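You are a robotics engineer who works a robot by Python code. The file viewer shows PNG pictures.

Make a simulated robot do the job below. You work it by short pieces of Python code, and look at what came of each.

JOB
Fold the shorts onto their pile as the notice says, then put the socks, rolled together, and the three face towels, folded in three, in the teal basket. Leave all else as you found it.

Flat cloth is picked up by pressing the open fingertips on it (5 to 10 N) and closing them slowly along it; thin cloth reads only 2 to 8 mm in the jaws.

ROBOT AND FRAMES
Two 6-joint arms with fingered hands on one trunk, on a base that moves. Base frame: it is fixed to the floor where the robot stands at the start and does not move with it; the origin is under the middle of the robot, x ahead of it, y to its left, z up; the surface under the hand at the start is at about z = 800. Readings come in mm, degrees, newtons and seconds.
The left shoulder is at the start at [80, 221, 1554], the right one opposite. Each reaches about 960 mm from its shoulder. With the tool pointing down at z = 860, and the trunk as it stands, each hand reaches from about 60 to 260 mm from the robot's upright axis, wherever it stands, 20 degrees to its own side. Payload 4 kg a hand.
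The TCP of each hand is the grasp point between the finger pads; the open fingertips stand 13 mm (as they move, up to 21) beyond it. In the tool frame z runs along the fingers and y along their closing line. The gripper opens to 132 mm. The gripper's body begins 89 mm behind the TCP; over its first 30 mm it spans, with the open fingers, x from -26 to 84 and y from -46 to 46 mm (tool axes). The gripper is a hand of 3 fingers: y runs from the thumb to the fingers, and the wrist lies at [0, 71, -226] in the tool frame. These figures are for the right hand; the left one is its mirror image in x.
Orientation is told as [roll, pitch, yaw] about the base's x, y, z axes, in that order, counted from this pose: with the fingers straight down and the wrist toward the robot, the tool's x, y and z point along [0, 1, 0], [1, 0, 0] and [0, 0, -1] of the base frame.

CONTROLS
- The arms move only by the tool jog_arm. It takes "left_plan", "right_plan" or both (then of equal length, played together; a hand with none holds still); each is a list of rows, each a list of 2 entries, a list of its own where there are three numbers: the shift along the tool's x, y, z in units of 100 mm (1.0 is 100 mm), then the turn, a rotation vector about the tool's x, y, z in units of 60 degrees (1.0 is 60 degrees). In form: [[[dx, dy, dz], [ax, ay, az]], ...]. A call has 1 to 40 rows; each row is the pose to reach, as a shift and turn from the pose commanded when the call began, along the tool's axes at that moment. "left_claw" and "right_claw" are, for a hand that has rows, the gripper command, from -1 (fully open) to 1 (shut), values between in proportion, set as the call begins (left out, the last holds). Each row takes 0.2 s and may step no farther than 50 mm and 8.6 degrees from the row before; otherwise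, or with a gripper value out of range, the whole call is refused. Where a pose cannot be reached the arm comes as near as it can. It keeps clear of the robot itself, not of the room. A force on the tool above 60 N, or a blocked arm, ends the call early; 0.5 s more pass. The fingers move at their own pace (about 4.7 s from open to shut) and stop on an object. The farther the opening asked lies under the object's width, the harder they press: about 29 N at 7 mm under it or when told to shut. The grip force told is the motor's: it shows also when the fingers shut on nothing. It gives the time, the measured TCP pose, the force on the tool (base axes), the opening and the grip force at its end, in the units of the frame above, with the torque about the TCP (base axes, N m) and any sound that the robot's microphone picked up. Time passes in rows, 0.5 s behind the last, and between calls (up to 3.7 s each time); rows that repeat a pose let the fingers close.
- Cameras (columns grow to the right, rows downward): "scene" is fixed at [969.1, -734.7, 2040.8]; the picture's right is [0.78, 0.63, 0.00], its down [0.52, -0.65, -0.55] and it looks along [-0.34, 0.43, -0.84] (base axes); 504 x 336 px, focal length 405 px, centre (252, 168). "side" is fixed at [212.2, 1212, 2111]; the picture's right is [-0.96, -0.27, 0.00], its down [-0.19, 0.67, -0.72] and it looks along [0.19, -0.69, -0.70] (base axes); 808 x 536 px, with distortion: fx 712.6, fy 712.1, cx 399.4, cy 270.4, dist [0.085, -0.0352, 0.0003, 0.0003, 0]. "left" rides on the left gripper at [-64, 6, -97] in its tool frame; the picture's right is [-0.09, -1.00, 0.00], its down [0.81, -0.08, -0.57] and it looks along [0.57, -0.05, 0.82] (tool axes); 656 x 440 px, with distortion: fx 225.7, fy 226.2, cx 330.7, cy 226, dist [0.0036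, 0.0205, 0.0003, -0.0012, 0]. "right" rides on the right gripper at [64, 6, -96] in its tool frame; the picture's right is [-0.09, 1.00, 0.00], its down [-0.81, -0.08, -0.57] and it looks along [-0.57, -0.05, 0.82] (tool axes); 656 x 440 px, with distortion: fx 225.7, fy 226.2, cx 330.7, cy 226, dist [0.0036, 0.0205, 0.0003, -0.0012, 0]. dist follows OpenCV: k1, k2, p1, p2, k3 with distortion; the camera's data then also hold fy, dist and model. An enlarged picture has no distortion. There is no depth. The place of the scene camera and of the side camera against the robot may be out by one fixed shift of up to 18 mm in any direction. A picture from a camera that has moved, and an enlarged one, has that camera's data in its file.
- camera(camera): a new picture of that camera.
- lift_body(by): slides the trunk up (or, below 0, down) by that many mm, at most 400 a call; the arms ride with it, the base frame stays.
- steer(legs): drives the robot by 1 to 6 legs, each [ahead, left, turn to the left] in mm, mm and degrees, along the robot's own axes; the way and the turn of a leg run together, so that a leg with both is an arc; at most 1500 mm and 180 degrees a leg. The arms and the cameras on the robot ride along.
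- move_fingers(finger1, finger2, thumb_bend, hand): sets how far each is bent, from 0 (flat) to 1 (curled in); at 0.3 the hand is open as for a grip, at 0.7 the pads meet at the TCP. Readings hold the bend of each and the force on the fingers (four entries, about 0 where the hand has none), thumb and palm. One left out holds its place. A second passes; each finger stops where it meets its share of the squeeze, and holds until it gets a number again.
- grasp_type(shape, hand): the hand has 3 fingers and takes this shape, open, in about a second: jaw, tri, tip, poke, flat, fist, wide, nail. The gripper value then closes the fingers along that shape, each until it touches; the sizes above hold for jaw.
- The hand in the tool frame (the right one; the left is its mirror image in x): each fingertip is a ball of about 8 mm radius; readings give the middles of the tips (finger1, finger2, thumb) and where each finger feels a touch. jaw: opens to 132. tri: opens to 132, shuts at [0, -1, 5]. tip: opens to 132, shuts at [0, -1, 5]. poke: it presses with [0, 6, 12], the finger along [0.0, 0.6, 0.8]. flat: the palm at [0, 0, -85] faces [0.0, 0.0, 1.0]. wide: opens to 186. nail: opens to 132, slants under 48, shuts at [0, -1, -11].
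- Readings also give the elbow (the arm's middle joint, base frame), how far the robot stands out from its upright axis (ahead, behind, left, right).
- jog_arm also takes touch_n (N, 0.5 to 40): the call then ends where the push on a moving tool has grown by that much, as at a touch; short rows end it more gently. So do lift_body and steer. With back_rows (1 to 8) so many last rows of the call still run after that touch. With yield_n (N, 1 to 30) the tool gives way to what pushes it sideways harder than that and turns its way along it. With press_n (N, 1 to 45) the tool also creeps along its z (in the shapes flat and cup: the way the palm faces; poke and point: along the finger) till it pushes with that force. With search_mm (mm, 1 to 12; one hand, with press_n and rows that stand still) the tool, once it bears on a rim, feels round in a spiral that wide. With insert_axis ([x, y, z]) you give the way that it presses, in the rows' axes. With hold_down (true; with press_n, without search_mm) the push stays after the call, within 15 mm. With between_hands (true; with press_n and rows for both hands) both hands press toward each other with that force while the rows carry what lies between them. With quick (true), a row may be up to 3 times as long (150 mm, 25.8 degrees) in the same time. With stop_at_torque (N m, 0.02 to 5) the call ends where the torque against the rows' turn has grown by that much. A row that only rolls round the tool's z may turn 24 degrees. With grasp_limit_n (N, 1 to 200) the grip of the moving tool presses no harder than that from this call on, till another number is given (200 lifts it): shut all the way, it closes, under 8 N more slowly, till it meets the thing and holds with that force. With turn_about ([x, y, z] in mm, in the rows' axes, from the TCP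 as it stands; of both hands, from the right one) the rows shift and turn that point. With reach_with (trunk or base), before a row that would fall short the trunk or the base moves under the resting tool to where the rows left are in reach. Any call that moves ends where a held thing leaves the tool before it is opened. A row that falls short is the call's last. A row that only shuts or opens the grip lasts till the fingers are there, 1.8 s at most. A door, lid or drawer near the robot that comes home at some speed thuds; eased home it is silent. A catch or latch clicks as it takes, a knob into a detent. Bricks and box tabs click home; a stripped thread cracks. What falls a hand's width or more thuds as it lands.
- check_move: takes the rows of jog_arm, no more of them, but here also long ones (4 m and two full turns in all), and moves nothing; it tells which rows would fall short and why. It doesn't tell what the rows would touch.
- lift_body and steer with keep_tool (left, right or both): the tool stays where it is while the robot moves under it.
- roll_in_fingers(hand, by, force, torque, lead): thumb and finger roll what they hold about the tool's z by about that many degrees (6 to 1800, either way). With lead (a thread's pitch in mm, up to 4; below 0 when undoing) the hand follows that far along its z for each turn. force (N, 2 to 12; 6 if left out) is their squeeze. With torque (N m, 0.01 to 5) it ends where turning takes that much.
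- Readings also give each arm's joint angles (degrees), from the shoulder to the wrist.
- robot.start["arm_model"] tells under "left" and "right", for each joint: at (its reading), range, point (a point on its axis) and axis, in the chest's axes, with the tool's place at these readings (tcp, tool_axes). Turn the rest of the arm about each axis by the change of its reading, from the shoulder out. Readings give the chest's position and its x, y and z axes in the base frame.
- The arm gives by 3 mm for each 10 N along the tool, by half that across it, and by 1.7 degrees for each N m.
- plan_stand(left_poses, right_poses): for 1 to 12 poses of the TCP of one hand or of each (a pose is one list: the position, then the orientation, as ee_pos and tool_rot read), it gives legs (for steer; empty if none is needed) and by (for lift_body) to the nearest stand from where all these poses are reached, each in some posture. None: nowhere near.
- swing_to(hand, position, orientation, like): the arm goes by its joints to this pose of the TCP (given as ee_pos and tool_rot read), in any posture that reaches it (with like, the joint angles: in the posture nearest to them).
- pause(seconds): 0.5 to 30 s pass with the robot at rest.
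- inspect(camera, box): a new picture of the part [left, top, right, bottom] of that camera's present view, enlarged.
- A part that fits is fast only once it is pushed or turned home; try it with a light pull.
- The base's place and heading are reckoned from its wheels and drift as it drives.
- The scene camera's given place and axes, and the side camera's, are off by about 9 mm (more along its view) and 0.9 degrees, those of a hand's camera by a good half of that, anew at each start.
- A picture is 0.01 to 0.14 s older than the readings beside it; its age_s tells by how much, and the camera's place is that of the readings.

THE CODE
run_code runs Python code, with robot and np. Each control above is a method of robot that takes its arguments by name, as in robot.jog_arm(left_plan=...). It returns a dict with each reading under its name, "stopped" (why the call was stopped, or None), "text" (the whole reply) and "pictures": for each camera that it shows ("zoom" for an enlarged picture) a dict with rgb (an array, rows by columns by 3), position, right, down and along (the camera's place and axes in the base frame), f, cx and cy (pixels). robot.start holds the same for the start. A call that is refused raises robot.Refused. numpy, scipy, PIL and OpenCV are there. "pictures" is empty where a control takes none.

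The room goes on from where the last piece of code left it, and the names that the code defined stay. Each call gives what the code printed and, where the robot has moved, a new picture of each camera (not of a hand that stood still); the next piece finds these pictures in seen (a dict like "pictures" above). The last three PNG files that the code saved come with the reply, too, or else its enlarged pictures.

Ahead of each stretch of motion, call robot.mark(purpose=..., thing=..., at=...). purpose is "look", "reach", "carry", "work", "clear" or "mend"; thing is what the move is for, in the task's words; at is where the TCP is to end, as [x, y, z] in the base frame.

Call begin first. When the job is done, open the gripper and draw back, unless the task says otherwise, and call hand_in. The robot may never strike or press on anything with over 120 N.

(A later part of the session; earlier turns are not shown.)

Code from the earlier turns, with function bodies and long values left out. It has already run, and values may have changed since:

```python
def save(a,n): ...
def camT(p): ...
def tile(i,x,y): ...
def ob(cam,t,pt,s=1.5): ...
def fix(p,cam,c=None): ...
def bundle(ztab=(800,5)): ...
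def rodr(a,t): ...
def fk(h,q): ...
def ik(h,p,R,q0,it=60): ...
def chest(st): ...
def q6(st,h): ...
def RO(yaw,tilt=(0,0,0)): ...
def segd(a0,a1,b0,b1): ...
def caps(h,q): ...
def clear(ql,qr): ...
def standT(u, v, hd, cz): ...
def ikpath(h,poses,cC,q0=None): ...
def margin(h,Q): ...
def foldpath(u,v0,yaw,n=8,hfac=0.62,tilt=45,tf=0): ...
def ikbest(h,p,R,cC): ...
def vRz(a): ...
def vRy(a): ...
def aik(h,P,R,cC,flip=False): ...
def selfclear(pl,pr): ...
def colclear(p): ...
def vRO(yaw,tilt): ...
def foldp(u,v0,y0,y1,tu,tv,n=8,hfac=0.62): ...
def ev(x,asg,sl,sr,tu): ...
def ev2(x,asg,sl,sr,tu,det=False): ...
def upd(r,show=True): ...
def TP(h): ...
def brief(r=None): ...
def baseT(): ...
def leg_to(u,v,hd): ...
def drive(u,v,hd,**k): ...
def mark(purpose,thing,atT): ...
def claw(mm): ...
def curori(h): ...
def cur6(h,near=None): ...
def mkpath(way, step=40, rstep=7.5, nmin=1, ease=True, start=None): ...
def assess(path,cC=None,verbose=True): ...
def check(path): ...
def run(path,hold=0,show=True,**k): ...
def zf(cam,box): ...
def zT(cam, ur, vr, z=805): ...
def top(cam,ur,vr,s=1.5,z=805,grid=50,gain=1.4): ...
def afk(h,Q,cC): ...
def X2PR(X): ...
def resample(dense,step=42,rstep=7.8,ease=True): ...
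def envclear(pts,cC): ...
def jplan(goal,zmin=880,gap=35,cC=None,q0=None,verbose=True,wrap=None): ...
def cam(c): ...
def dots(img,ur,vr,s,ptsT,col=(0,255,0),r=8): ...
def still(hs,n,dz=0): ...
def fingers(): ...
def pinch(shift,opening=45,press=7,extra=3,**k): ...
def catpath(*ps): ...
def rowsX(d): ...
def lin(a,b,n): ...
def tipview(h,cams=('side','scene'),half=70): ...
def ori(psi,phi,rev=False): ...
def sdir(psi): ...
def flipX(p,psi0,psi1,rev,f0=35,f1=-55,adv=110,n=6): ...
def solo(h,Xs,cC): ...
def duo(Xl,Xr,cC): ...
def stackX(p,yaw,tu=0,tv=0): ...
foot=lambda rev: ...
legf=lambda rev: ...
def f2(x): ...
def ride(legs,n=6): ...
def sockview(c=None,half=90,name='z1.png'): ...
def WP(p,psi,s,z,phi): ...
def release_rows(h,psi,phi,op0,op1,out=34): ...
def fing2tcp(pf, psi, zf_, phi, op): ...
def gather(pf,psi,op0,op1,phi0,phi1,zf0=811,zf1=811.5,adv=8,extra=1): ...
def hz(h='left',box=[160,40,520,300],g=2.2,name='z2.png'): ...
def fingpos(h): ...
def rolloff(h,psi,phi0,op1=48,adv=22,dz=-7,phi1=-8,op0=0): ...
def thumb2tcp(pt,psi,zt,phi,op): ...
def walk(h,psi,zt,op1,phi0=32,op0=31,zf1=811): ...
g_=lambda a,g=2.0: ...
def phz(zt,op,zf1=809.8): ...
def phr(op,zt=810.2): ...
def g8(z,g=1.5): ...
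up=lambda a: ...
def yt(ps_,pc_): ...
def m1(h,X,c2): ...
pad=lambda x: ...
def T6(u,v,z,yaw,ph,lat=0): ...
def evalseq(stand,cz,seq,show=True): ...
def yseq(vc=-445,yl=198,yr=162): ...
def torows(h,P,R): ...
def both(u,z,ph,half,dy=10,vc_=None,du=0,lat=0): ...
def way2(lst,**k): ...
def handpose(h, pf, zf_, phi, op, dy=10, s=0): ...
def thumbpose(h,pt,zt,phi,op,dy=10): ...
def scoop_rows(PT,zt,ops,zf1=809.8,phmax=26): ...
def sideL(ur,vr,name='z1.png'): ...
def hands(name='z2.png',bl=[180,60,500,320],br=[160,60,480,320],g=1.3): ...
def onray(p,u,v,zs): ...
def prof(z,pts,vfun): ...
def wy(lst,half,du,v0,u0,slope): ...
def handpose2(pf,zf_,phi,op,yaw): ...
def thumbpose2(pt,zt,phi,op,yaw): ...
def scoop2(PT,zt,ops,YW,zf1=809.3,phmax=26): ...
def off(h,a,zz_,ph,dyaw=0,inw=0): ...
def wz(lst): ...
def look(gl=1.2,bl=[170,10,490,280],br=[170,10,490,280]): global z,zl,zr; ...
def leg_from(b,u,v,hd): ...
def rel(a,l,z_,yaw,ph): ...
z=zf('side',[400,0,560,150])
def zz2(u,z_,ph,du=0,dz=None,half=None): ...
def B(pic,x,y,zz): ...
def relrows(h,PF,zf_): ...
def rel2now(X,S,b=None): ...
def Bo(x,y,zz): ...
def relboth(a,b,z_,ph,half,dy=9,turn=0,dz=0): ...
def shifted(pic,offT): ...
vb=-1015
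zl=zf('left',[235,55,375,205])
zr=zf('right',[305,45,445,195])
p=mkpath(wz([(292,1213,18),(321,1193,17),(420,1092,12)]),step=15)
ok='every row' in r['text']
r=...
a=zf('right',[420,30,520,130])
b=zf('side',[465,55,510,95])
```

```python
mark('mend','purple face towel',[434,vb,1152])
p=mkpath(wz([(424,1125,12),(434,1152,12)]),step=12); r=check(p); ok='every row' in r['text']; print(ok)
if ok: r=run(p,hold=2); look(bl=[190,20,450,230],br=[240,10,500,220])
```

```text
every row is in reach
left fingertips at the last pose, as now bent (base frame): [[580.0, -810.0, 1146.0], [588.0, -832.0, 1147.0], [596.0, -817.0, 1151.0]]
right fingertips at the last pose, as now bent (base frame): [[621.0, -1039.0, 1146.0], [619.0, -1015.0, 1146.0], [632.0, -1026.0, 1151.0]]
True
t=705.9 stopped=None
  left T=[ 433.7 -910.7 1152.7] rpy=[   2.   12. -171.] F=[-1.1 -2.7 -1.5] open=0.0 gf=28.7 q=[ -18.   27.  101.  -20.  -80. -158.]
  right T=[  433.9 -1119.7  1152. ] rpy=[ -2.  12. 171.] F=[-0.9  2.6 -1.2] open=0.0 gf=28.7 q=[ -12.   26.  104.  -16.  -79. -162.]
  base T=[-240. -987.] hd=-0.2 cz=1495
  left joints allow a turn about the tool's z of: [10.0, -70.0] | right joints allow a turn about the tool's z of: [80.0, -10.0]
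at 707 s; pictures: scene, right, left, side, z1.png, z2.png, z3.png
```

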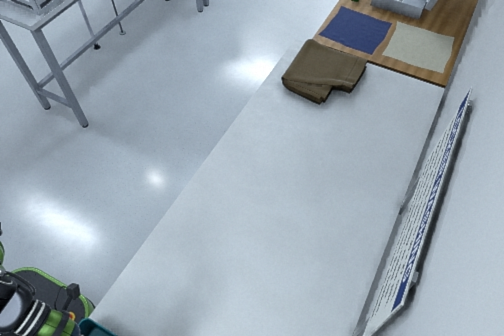

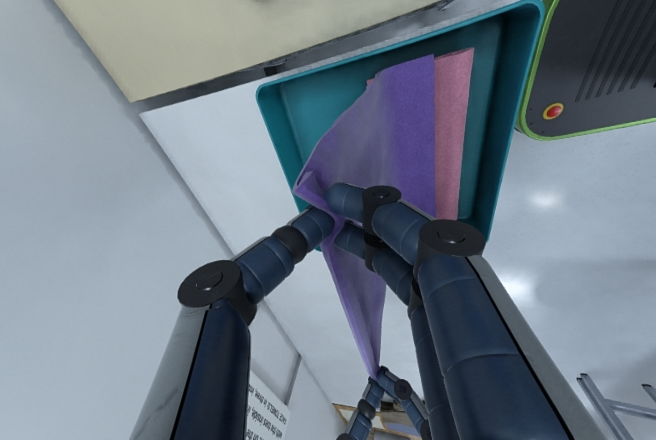

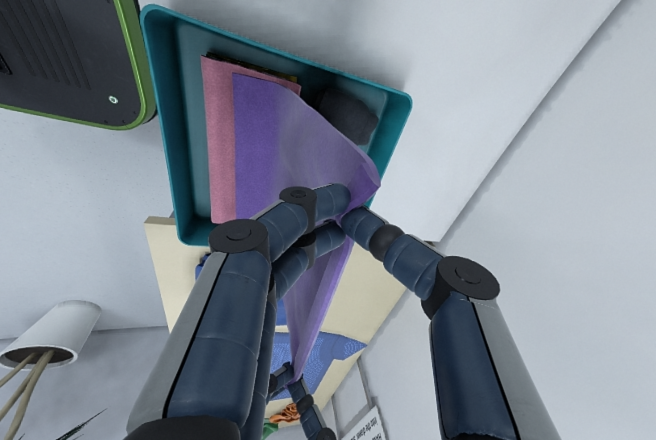

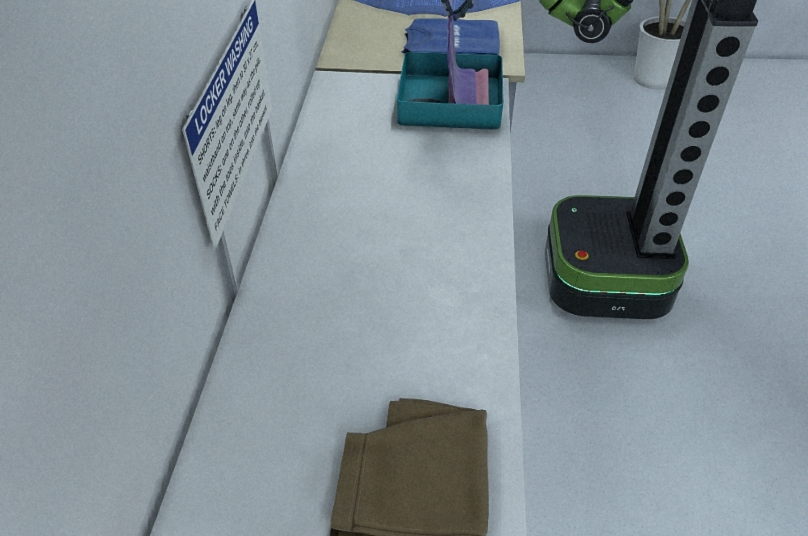

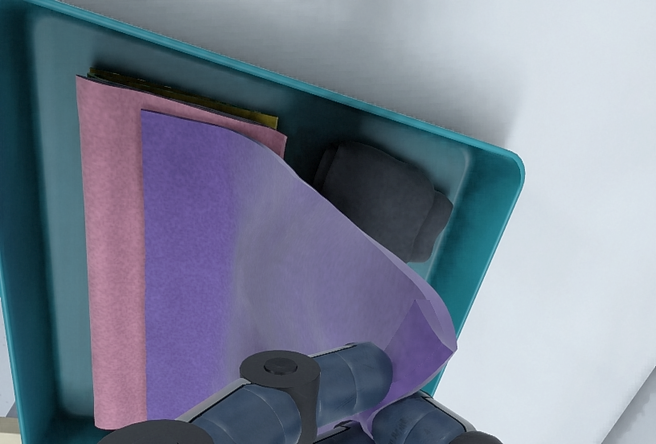

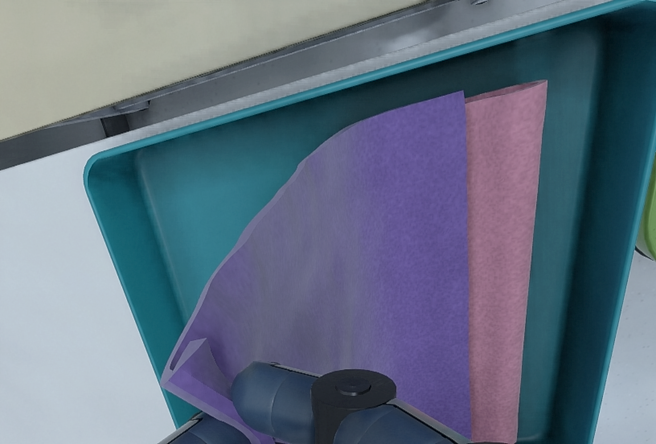

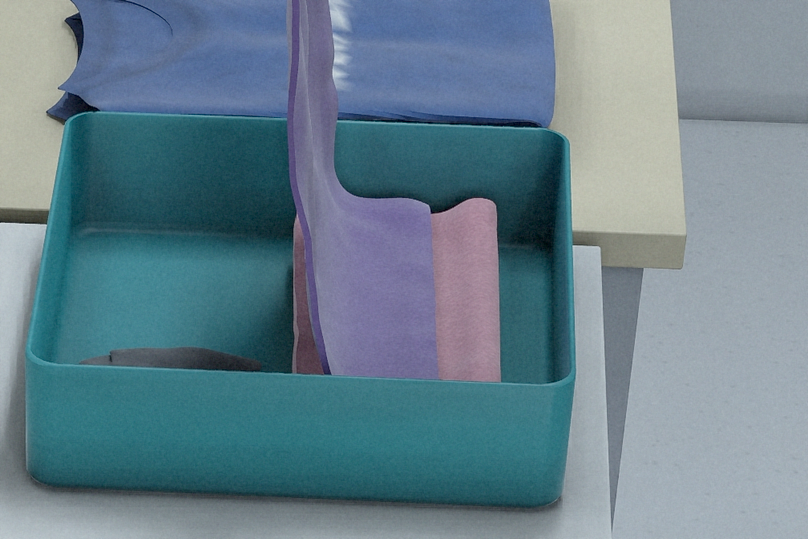

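```python
print('L',[B(zl,x,y,842) for x,y in [(141,110),(144,250),(147,415)]],'R',[B(zr,x,y,z_) for x,y,z_ in [(464,92,850),(469,250,842),(471,430,842)]])
mark('mend','purple face towel',[348,vb,1186])
p=mkpath(wz([(398,1178,15),(348,1186,17)]),step=13); r=check(p); ok='every row' in r['text']; print(ok)
if ok: r=run(p,hold=2); look(bl=[190,20,450,230],br=[240,10,500,220])
```

```text
L [array([ 341., -891.,  842.]), array([ 343., -982.,  842.]), array([  347., -1136.,   842.])] R [array([  350., -1160.,   850.]), array([  345., -1064.,   842.]), array([ 343., -904.,  842.])]
every row is in reach
left fingertips at the last pose, as now bent (base frame): [[496.0, -824.0, 1179.0], [504.0, -847.0, 1180.0], [511.0, -831.0, 1185.0]]
right fingertips at the last pose, as now bent (base frame): [[537.0, -1054.0, 1180.0], [535.0, -1030.0, 1180.0], [547.0, -1042.0, 1185.0]]
True
t=709.7 stopped=None
  left T=[ 347.3 -910.2 1185.4] rpy=[   3.   17. -171.] F=[-0.6 -3.4 -1.2] open=0.0 gf=29.3 q=[ -22.   17.  122.  -24.  -86. -158.]
  right T=[  347.6 -1119.9  1185.9] rpy=[ -3.  17. 171.] F=[-0.6  2.9 -0.8] open=0.0 gf=28.9 q=[ -16.   16.  124.  -18.  -86. -163.]
  base T=[-240. -987.] hd=-0.2 cz=1495
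  left joints allow a turn about the tool's z of: [10.0, -60.0] | right joints allow a turn about the tool's z of: [60.0, -10.0]
at 710 s; pictures: scene, right, left, side, z1.png, z2.png, z3.png
```

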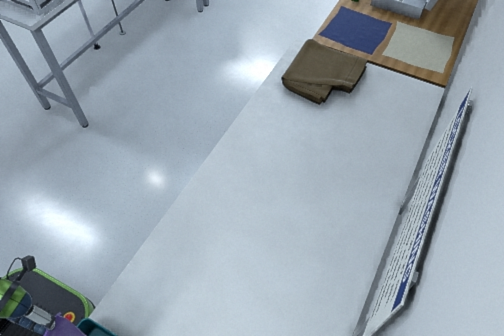

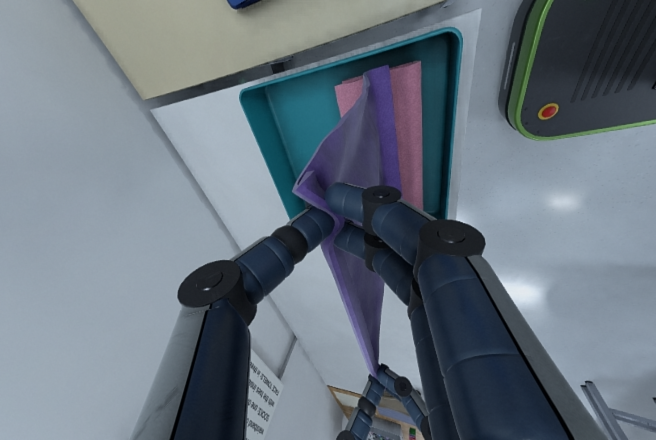

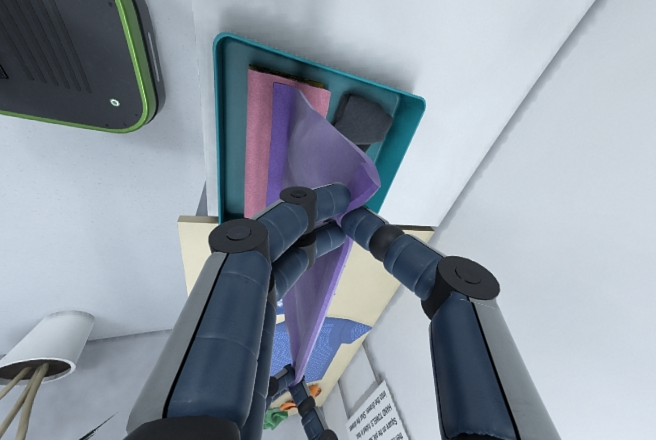

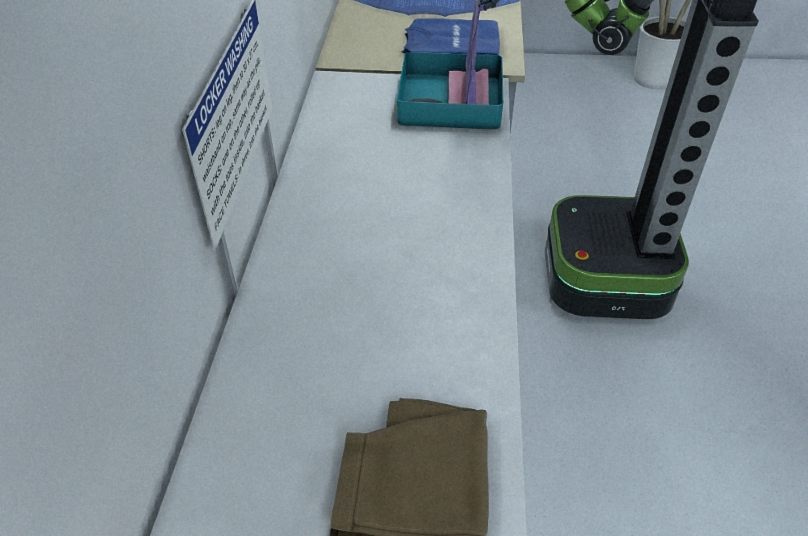

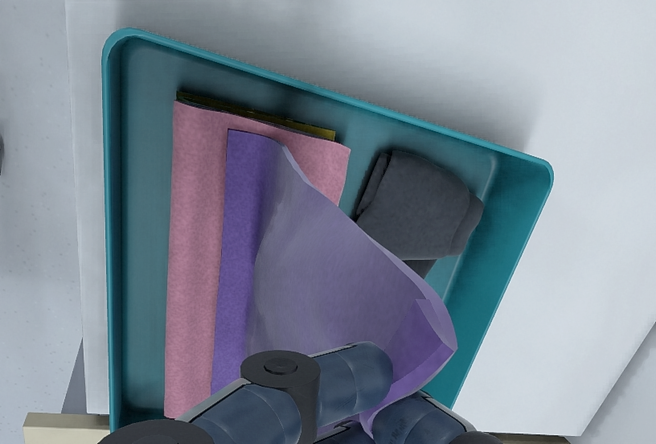

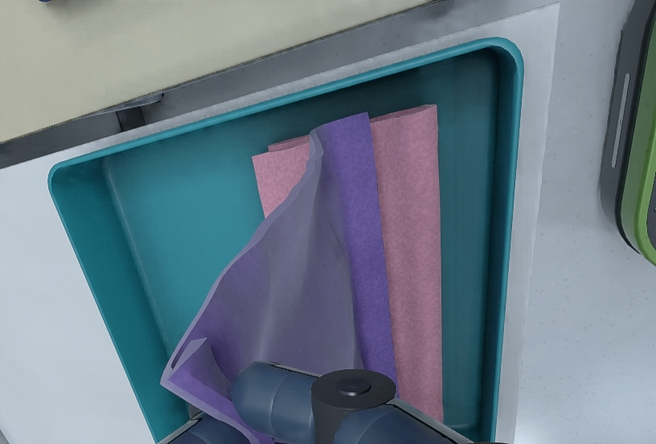

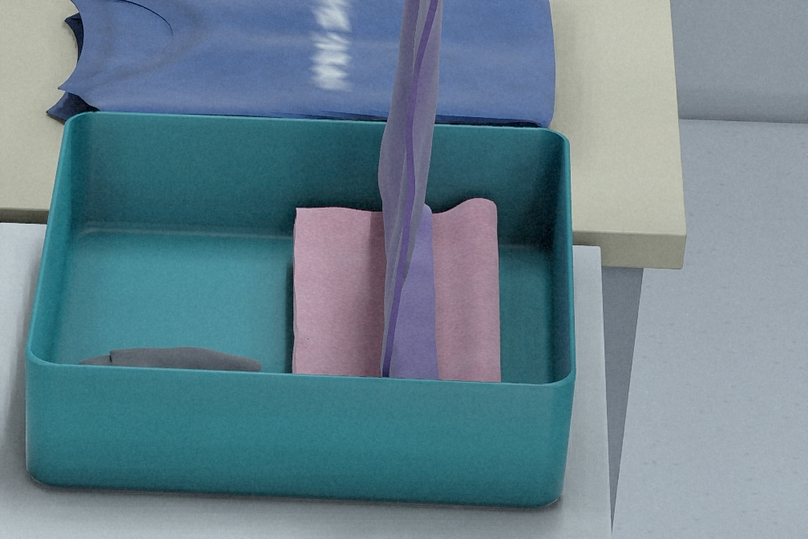

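```python
mark('mend','purple face towel',[278,vb,1226])
evalseq(tuple(baseT()),1495,[('a',*zz2(278,1228,17))])
p=mkpath(wz([(340,1215,17),(312,1233,17),(278,1226,17)]),step=11); r=check(p); ok='every row' in r['text']; print(ok)
if ok: r=run(p,hold=2)
```

```text
a        L  11(J6) R   7(J6) gap  67 col 147 env 275 [ -27.   16.  134.  -28.  -97. -161.] [ -18.   14.  138.  -21.  -97. -165.]
every row is in reach
left fingertips at the last pose, as now bent (base frame): [[428.0, -836.0, 1219.0], [436.0, -859.0, 1220.0], [443.0, -844.0, 1225.0]]
right fingertips at the last pose, as now bent (base frame): [[468.0, -1066.0, 1220.0], [467.0, -1042.0, 1220.0], [479.0, -1054.0, 1226.0]]
True
t=713.4 stopped=None
  left T=[ 277.5 -909.8 1226.3] rpy=[   3.   17. -171.] F=[-0.9 -3.3 -1. ] open=0.0 gf=29.1 q=[ -26.   15.  135.  -28.  -97. -161.]
  right T=[  277.4 -1119.6  1226.5] rpy=[ -3.  17. 171.] F=[ 0.   2.4 -1.1] open=0.0 gf=28.7 q=[ -19.   14.  138.  -21.  -97. -165.]
  base T=[-240. -987.] hd=-0.2 cz=1495
  left joints allow a turn about the tool's z of: [10.0, -40.0] | right joints allow a turn about the tool's z of: [50.0, -10.0]
at 714 s; pictures: scene, right, left, side
```

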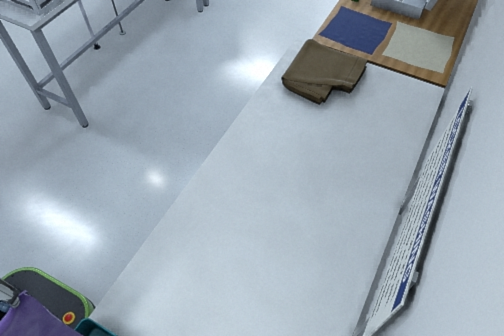

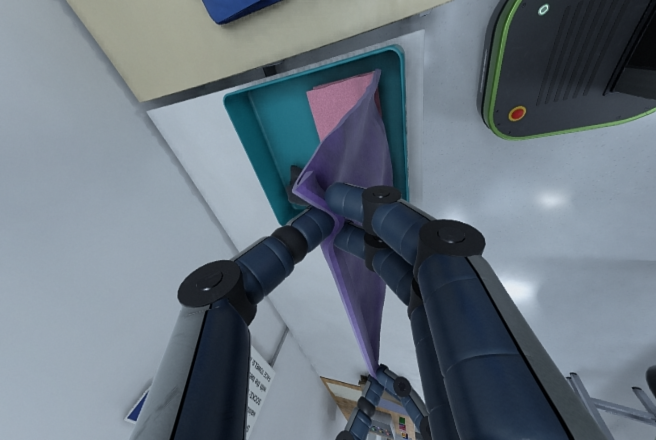

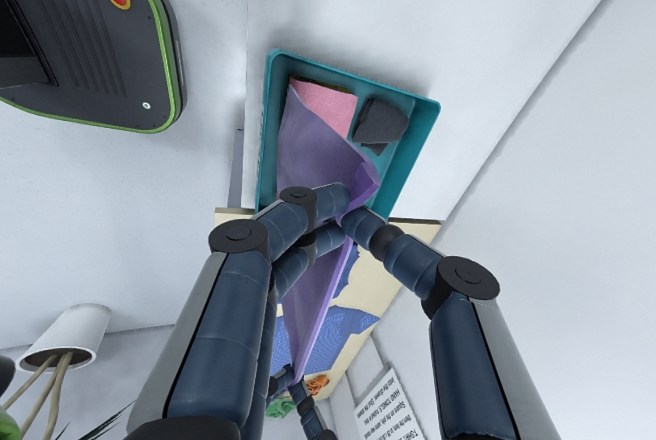

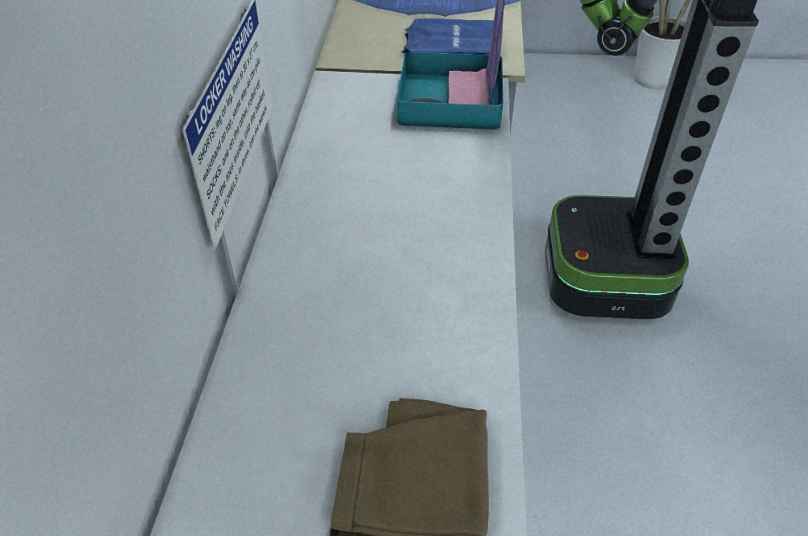

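```python
zl=zf('left',[235,55,375,205]); zr=zf('right',[305,45,445,195]); zs=zf('side',[455,40,515,110])
save(g8(zl,1.4),'z1.png'); save(g8(zr,1.4),'z2.png'); save(g8(zs,1.4),'z3.png')
```

```text
at 715 s; pictures: z1.png, z2.png, z3.png
```

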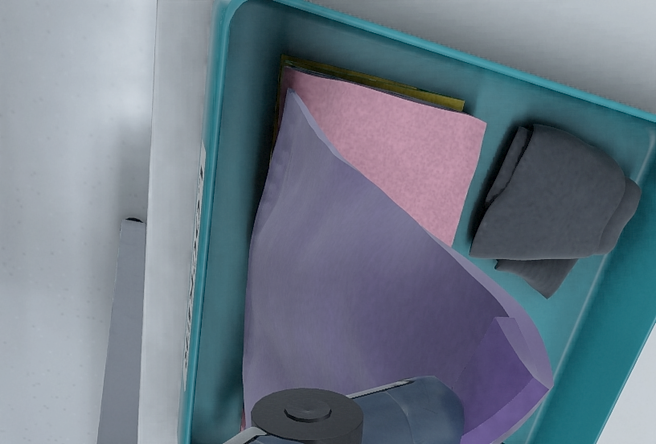

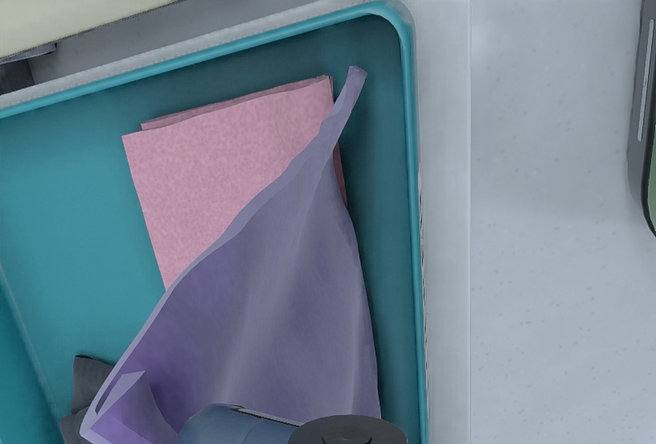

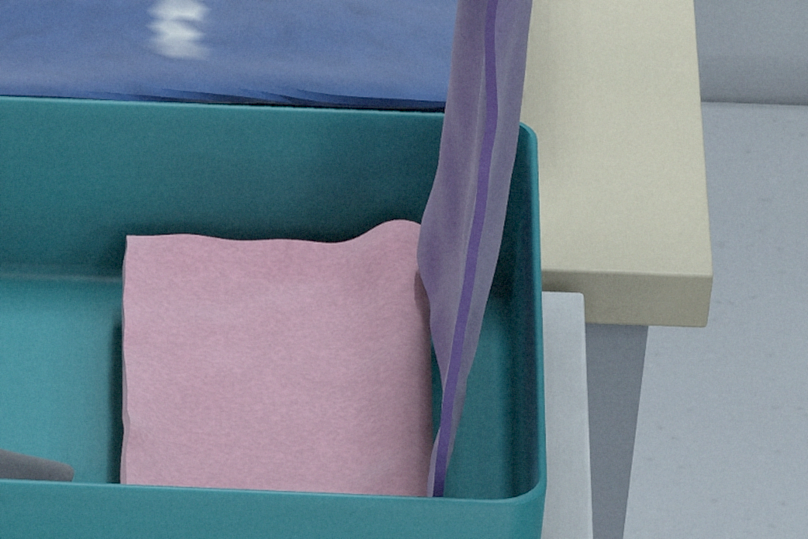

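```python
mark('work','purple face towel',[394,vb,1152])
p=mkpath(wz([(280,1207,17),(330,1187,16),(394,1152,12)]),step=12); r=check(p); ok='every row' in r['text']; print(ok)
if ok: r=run(p,hold=2); look(bl=[190,20,450,230],br=[240,10,500,220])
```

```text
every row is in reach
left fingertips at the last pose, as now bent (base frame): [[543.0, -816.0, 1146.0], [551.0, -839.0, 1147.0], [558.0, -823.0, 1151.0]]
right fingertips at the last pose, as now bent (base frame): [[583.0, -1047.0, 1146.0], [581.0, -1023.0, 1146.0], [594.0, -1034.0, 1150.0]]
True
t=718.8 stopped=None
  left T=[ 395.1 -910.4 1152.5] rpy=[   2.   12. -171.] F=[-1.2 -3.4 -0.5] open=0.0 gf=29.5 q=[ -19.   22.  109.  -21.  -82. -158.]
  right T=[  394.2 -1120.6  1151.9] rpy=[ -1.  12. 171.] F=[-0.7  3.1 -0.7] open=0.0 gf=28.8 q=[ -14.   21.  111.  -17.  -82. -162.]
  base T=[-240. -987.] hd=-0.2 cz=1495
  left joints allow a turn about the tool's z of: [10.0, -70.0] | right joints allow a turn about the tool's z of: [70.0, -10.0]
at 720 s; pictures: scene, right, left, side, z1.png, z2.png, z3.png
```

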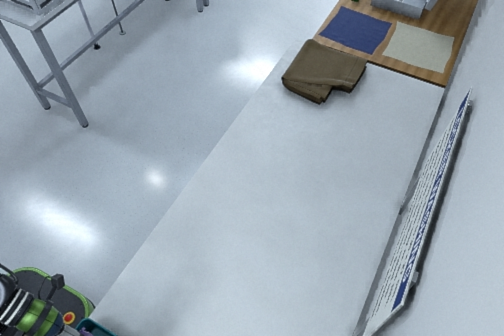

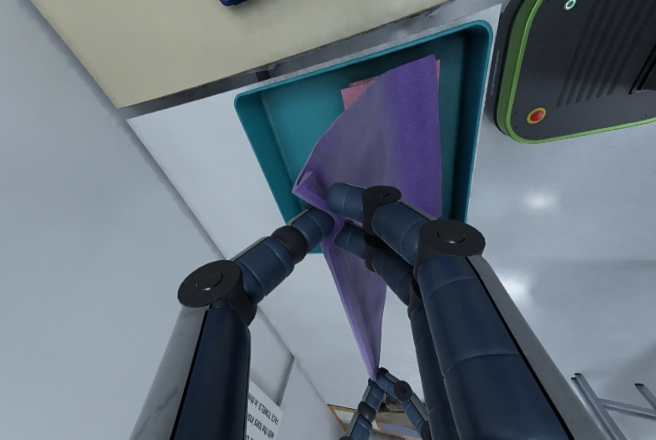

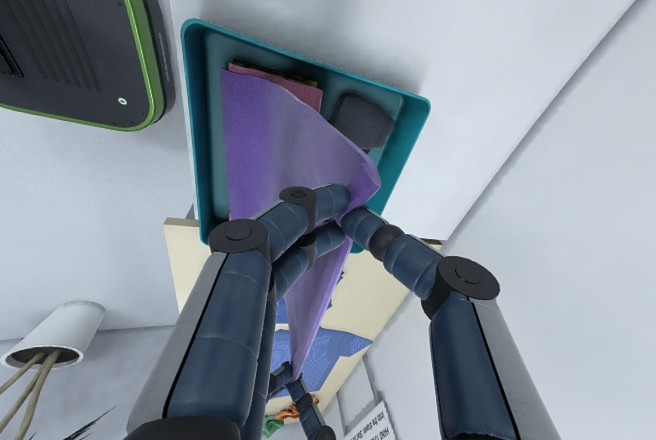

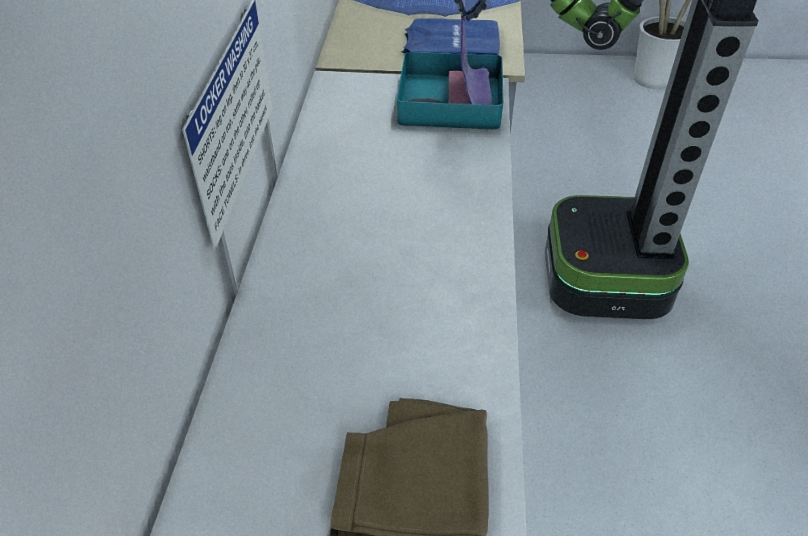

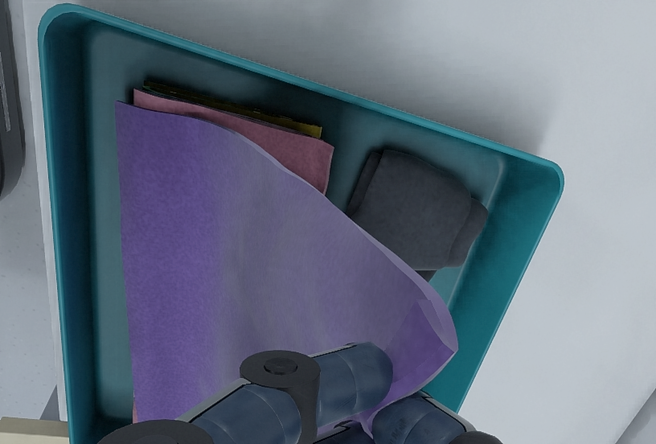

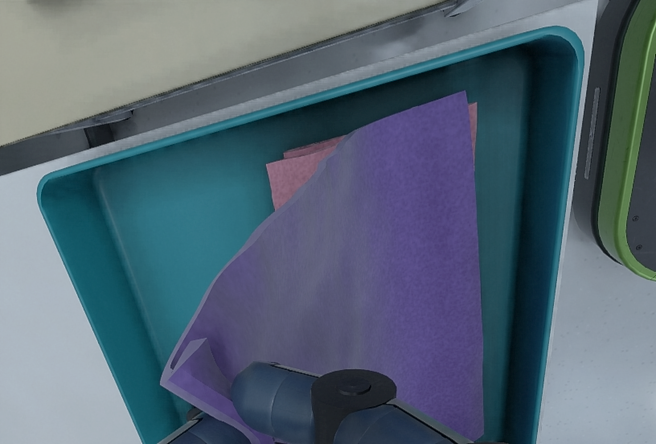

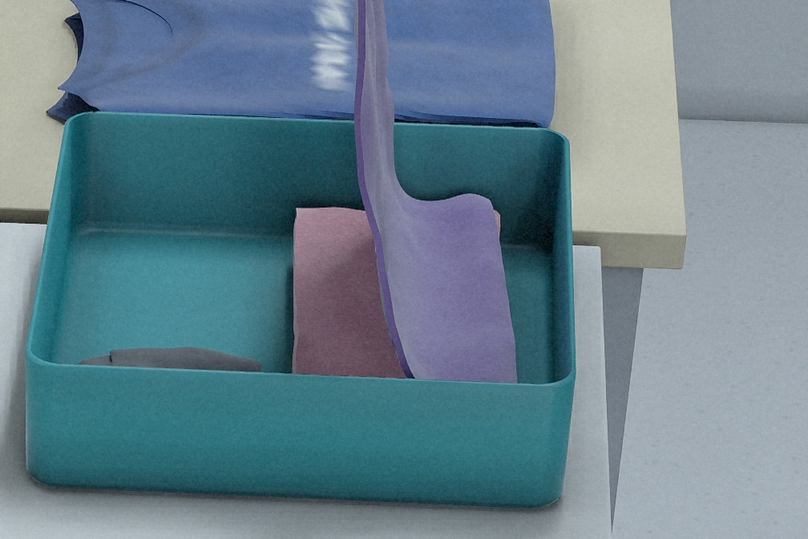

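```python
print('L',[B(zl,x,y,846) for x,y in [(116,101),(122,250),(135,400)]],'R',[B(zr,x,y,z_) for x,y,z_ in [(466,92,853),(478,250,846),(484,430,846)]])
vb=-1013
mark('work','purple face towel',[420,vb,1092])
p=mkpath(wz([(410,1152,12,13),(413,1128,12,7),(420,1092,12,0)]),step=10); r=check(p); ok='every row' in r['text']; print(ok)
if ok: r=run(p,hold=2); look(bl=[190,20,450,230],br=[240,10,500,220])
```

```text
L [array([ 293., -890.,  846.]), array([ 295., -984.,  846.]), array([  303., -1118.,   846.])] R [array([  309., -1162.,   853.]), array([  300., -1066.,   846.]), array([ 293., -908.,  846.])]
every row is in reach
left fingertips at the last pose, as now bent (base frame): [[567.0, -809.0, 1085.0], [574.0, -832.0, 1086.0], [582.0, -817.0, 1090.0]]
right fingertips at the last pose, as now bent (base frame): [[608.0, -1039.0, 1086.0], [606.0, -1015.0, 1086.0], [619.0, -1027.0, 1090.0]]
True
t=722.3 stopped=None
  left T=[ 419.7 -908.2 1091.8] rpy=[   2.   12. -171.] F=[-0.4 -3.3 -0.3] open=0.0 gf=29.2 q=[ -18.   21.   99.  -21.  -73. -155.]
  right T=[  420.5 -1117.8  1091.9] rpy=[ -2.  12. 171.] F=[-0.4  2.4 -0.7] open=0.0 gf=29.1 q=[ -13.   20.  101.  -16.  -72. -160.]
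  base T=[-240. -987.] hd=-0.2 cz=1495
  left joints allow a turn about the tool's z of: [10.0, -80.0] | right joints allow a turn about the tool's z of: [80.0, -10.0]
at 723 s; pictures: scene, right, left, side, z1.png, z2.png, z3.png
```

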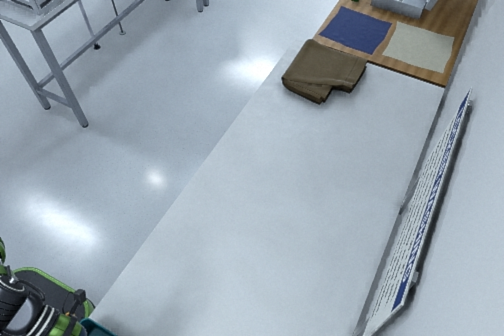

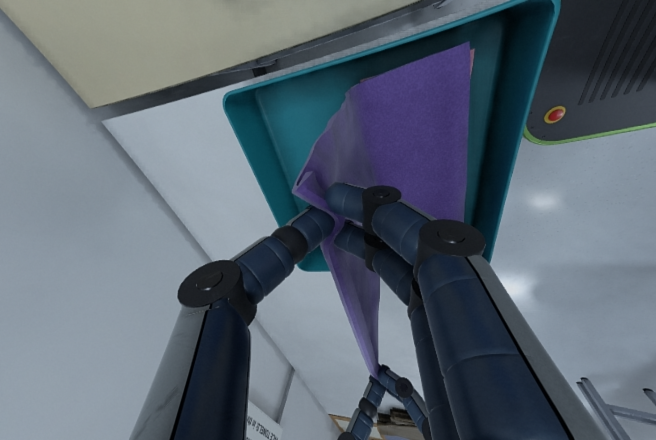

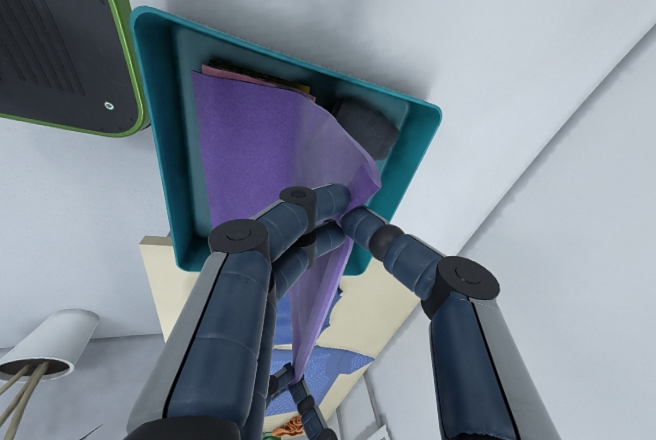

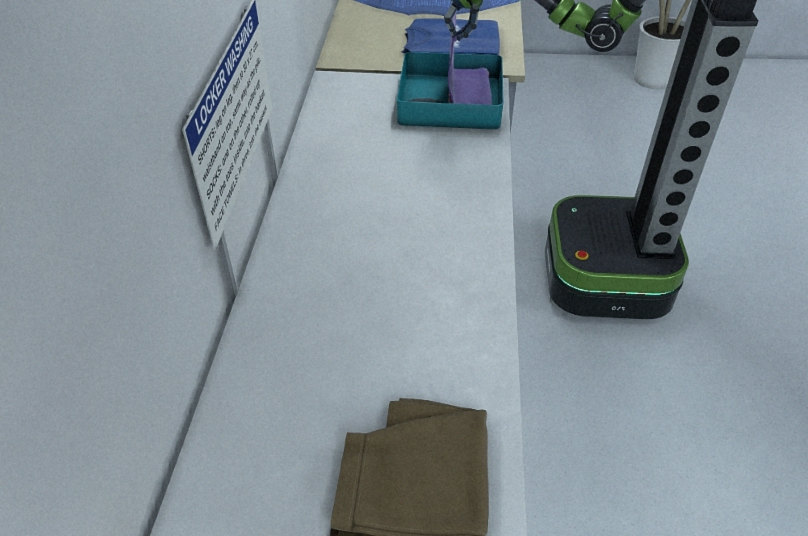

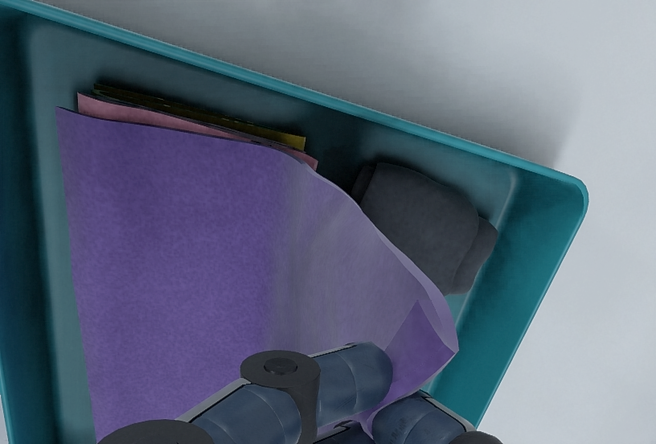

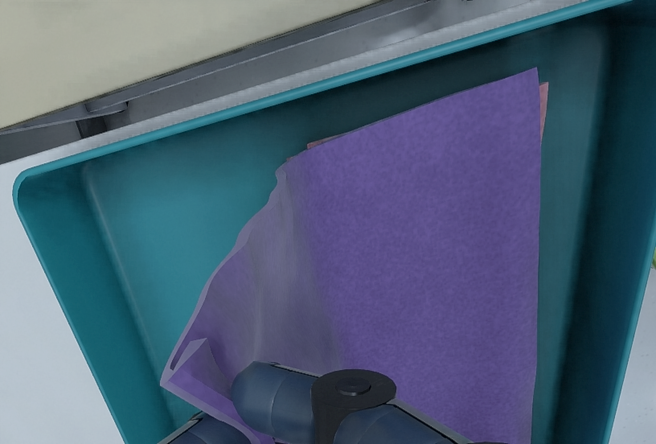

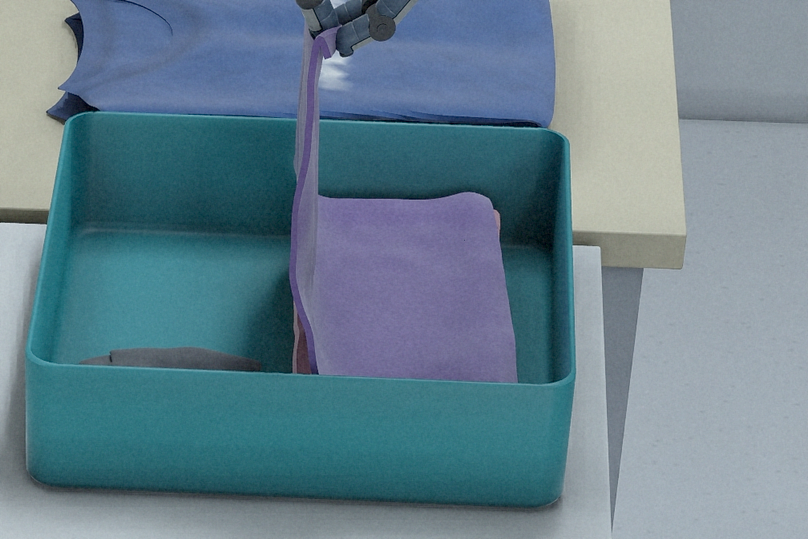

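```python
print('L',[B(zl,x,y,846) for x,y in [(56,107),(200,134),(270,146)]],'R',[B(zr,x,y,z_) for x,y,z_ in [(537,69,853),(420,103,848),(310,147,846)]])
sk=lambda u,z_,ph:(u-6,z_+4.5,ph,-12,9)
vb=-1014
mark('work','purple face towel',[298,vb,974])
p=mkpath(wz([sk(384,1081,8),sk(344,1039,2),sk(313,997,-3),sk(299,975,-6)]),step=15); r=check(p); ok='every row' in r['text']; print(ok)
if ok: r=run(p,hold=2); look()
```

```text
L [array([ 293., -890.,  846.]), array([ 366., -886.,  846.]), array([ 406., -883.,  846.])] R [array([  309., -1162.,   853.]), array([  363., -1161.,   848.]), array([  424., -1156.,   846.])]
every row is in reach
left fingertips at the last pose, as now bent (base frame): [[441.0, -833.0, 974.0], [448.0, -855.0, 974.0], [457.0, -840.0, 975.0]]
right fingertips at the last pose, as now bent (base frame): [[493.0, -1060.0, 966.0], [492.0, -1036.0, 965.0], [505.0, -1048.0, 966.0]]
True
t=726.4 stopped=None
  left T=[ 293.9 -908.9  979.8] rpy=[  -1.   -6. -171.] F=[ 0.1 -3.7  0.1] open=0.0 gf=29.1 q=[ -20.    9.  101.  -17.  -80. -152.]
  right T=[  305.6 -1119.    970.6] rpy=[  1.  -6. 171.] F=[-0.3  3.1  0.7] open=0.0 gf=29.0 q=[ -14.    9.  100.  -14.  -77. -158.]
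  base T=[-240. -987.] hd=-0.2 cz=1495
  left joints allow a turn about the tool's z of: [10.0, -70.0] | right joints allow a turn about the tool's z of: [80.0, -10.0]
at 726 s; pictures: scene, right, left, side, z1.png, z2.png, z3.png
```

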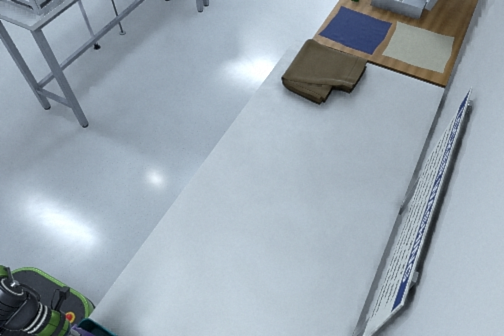

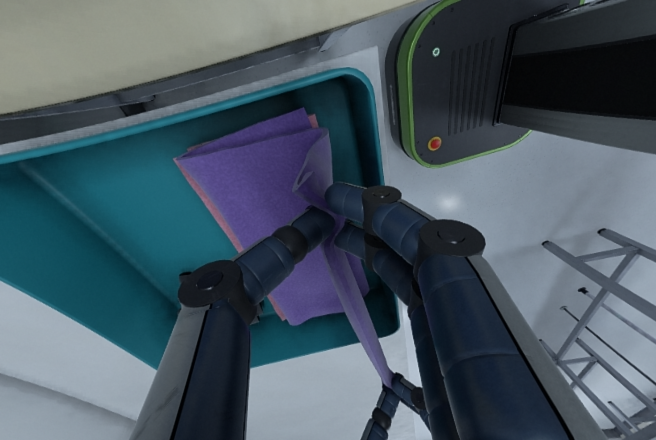

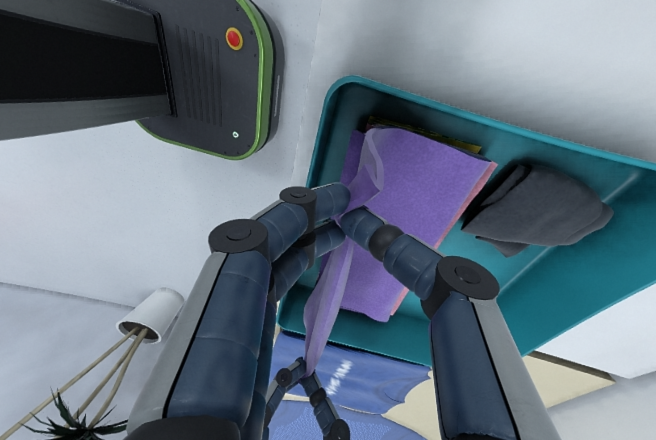

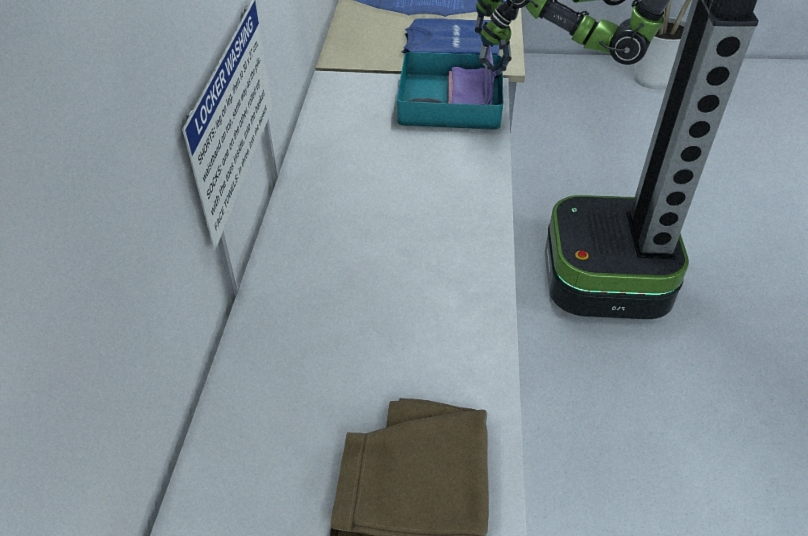

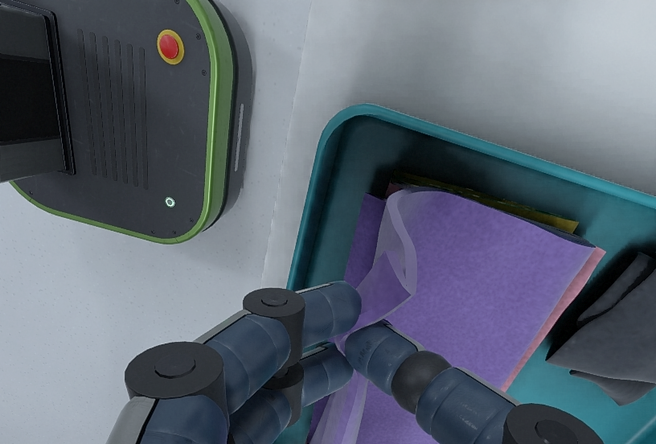

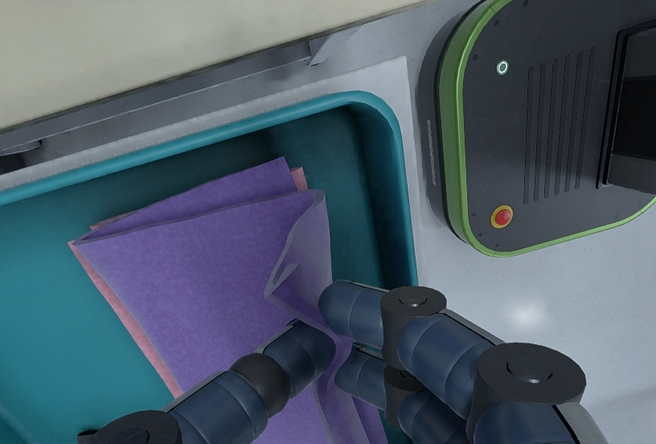

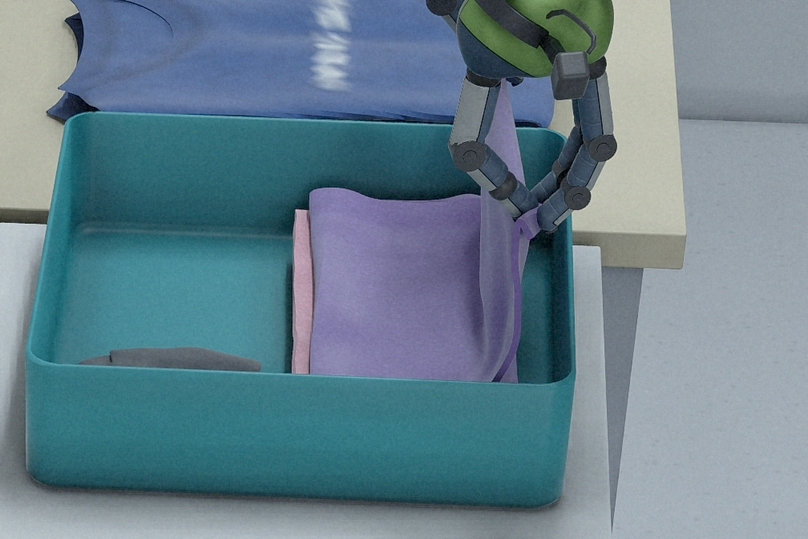

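```python
print('L corner',B(zl,364,195,846),'rise',B(zl,420,191,852),B(zl,388,200,865),'farfold',B(zl,595,249,853),B(zl,510,375,851))
print('R corner',B(zr,284,157,850),'rise',B(zr,290,193,856),B(zr,322,192,865),'farfold',B(zr,74,243,858),B(zr,165,375,852))
print('S far',B(z,310,195,856),B(z,312,300,852),B(z,310,370,852))
save(np.hstack([top('left',(270,470),(-1020,-850),3,850,grid=20),top('right',(270,470),(-1190,-1020),3,850,grid=20)]),'z1.png')
```

```text
L corner [ 289. -891.  846.] rise [ 318. -879.  852.] [ 302. -886.  865.] farfold [ 424. -883.  853.] [ 425. -978.  851.]
R corner [  308. -1160.   850.] rise [  310. -1144.   856.] [  294. -1142.   865.] farfold [  426. -1152.   858.] [  427. -1057.   852.]
S far [  444. -1141.   856.] [  438. -1011.   852.] [ 436. -924.  852.]
at 726 s; pictures: z1.png
```

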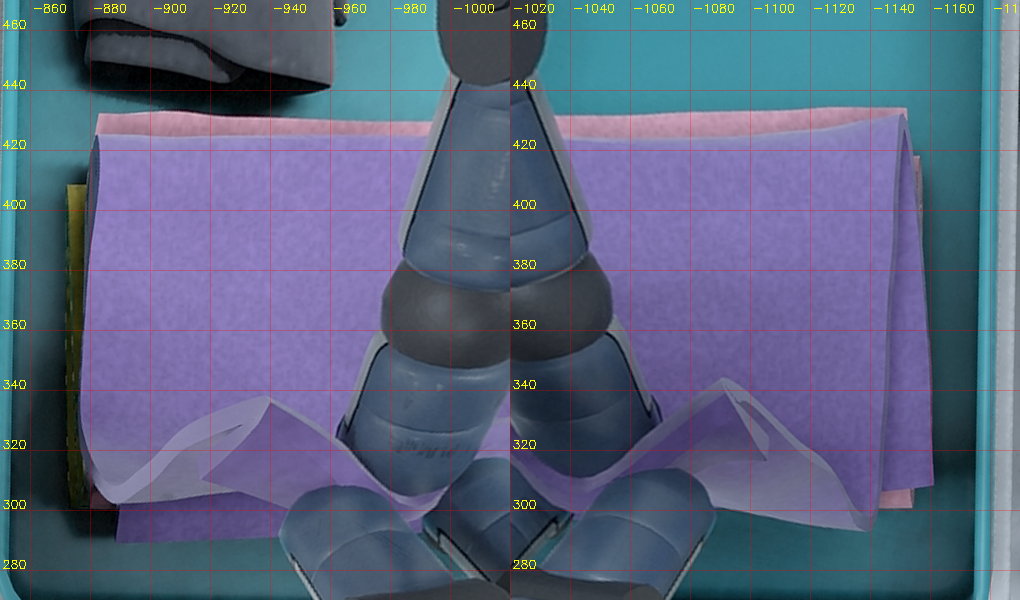

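```python
way={'left':[],'right':[]}
for (u,z_,ph,du,dz,v_) in [(326,947,-10,-5,3,-1015),(351,923,-14,0,0,-1016),(373,902,-17,0,0,-1017),(385,886,-18,0,0,-1018)]:
    vb=v_; a,b=zz2(u+du/2,z_+dz/2,ph,du,dz); way['left'].append(a); way['right'].append(b)
mark('work','purple face towel',[385,vb,886])
p=mkpath(way,step=15); r=check(p); ok='every row' in r['text']; print(ok)
if ok: r=run(p,hold=2); look()
```

```text
every row is in reach
left fingertips at the last pose, as now bent (base frame): [[530.0, -821.0, 882.0], [537.0, -844.0, 880.0], [545.0, -829.0, 880.0]]
right fingertips at the last pose, as now bent (base frame): [[571.0, -1051.0, 882.0], [570.0, -1027.0, 881.0], [583.0, -1038.0, 880.0]]
True
t=728.7 stopped=None
  left T=[ 385.1 -913.   885.1] rpy=[  -3.  -18. -171.] F=[-0.  -2.3  0.9] open=0.0 gf=29.6 q=[ -16.   32.   52.  -12.  -65. -153.]
  right T=[  385.1 -1122.6   885.2] rpy=[  3. -18. 170.] F=[0.3 3.7 1.1] open=0.0 gf=28.9 q=[ -10.   29.   57.  -10.  -66. -159.]
  base T=[-240. -987.] hd=-0.2 cz=1495
  left joints allow a turn about the tool's z of: [10.0, -40.0] | right joints allow a turn about the tool's z of: [50.0, -10.0]
at 729 s; pictures: scene, right, left, side, z1.png, z2.png, z3.png
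```

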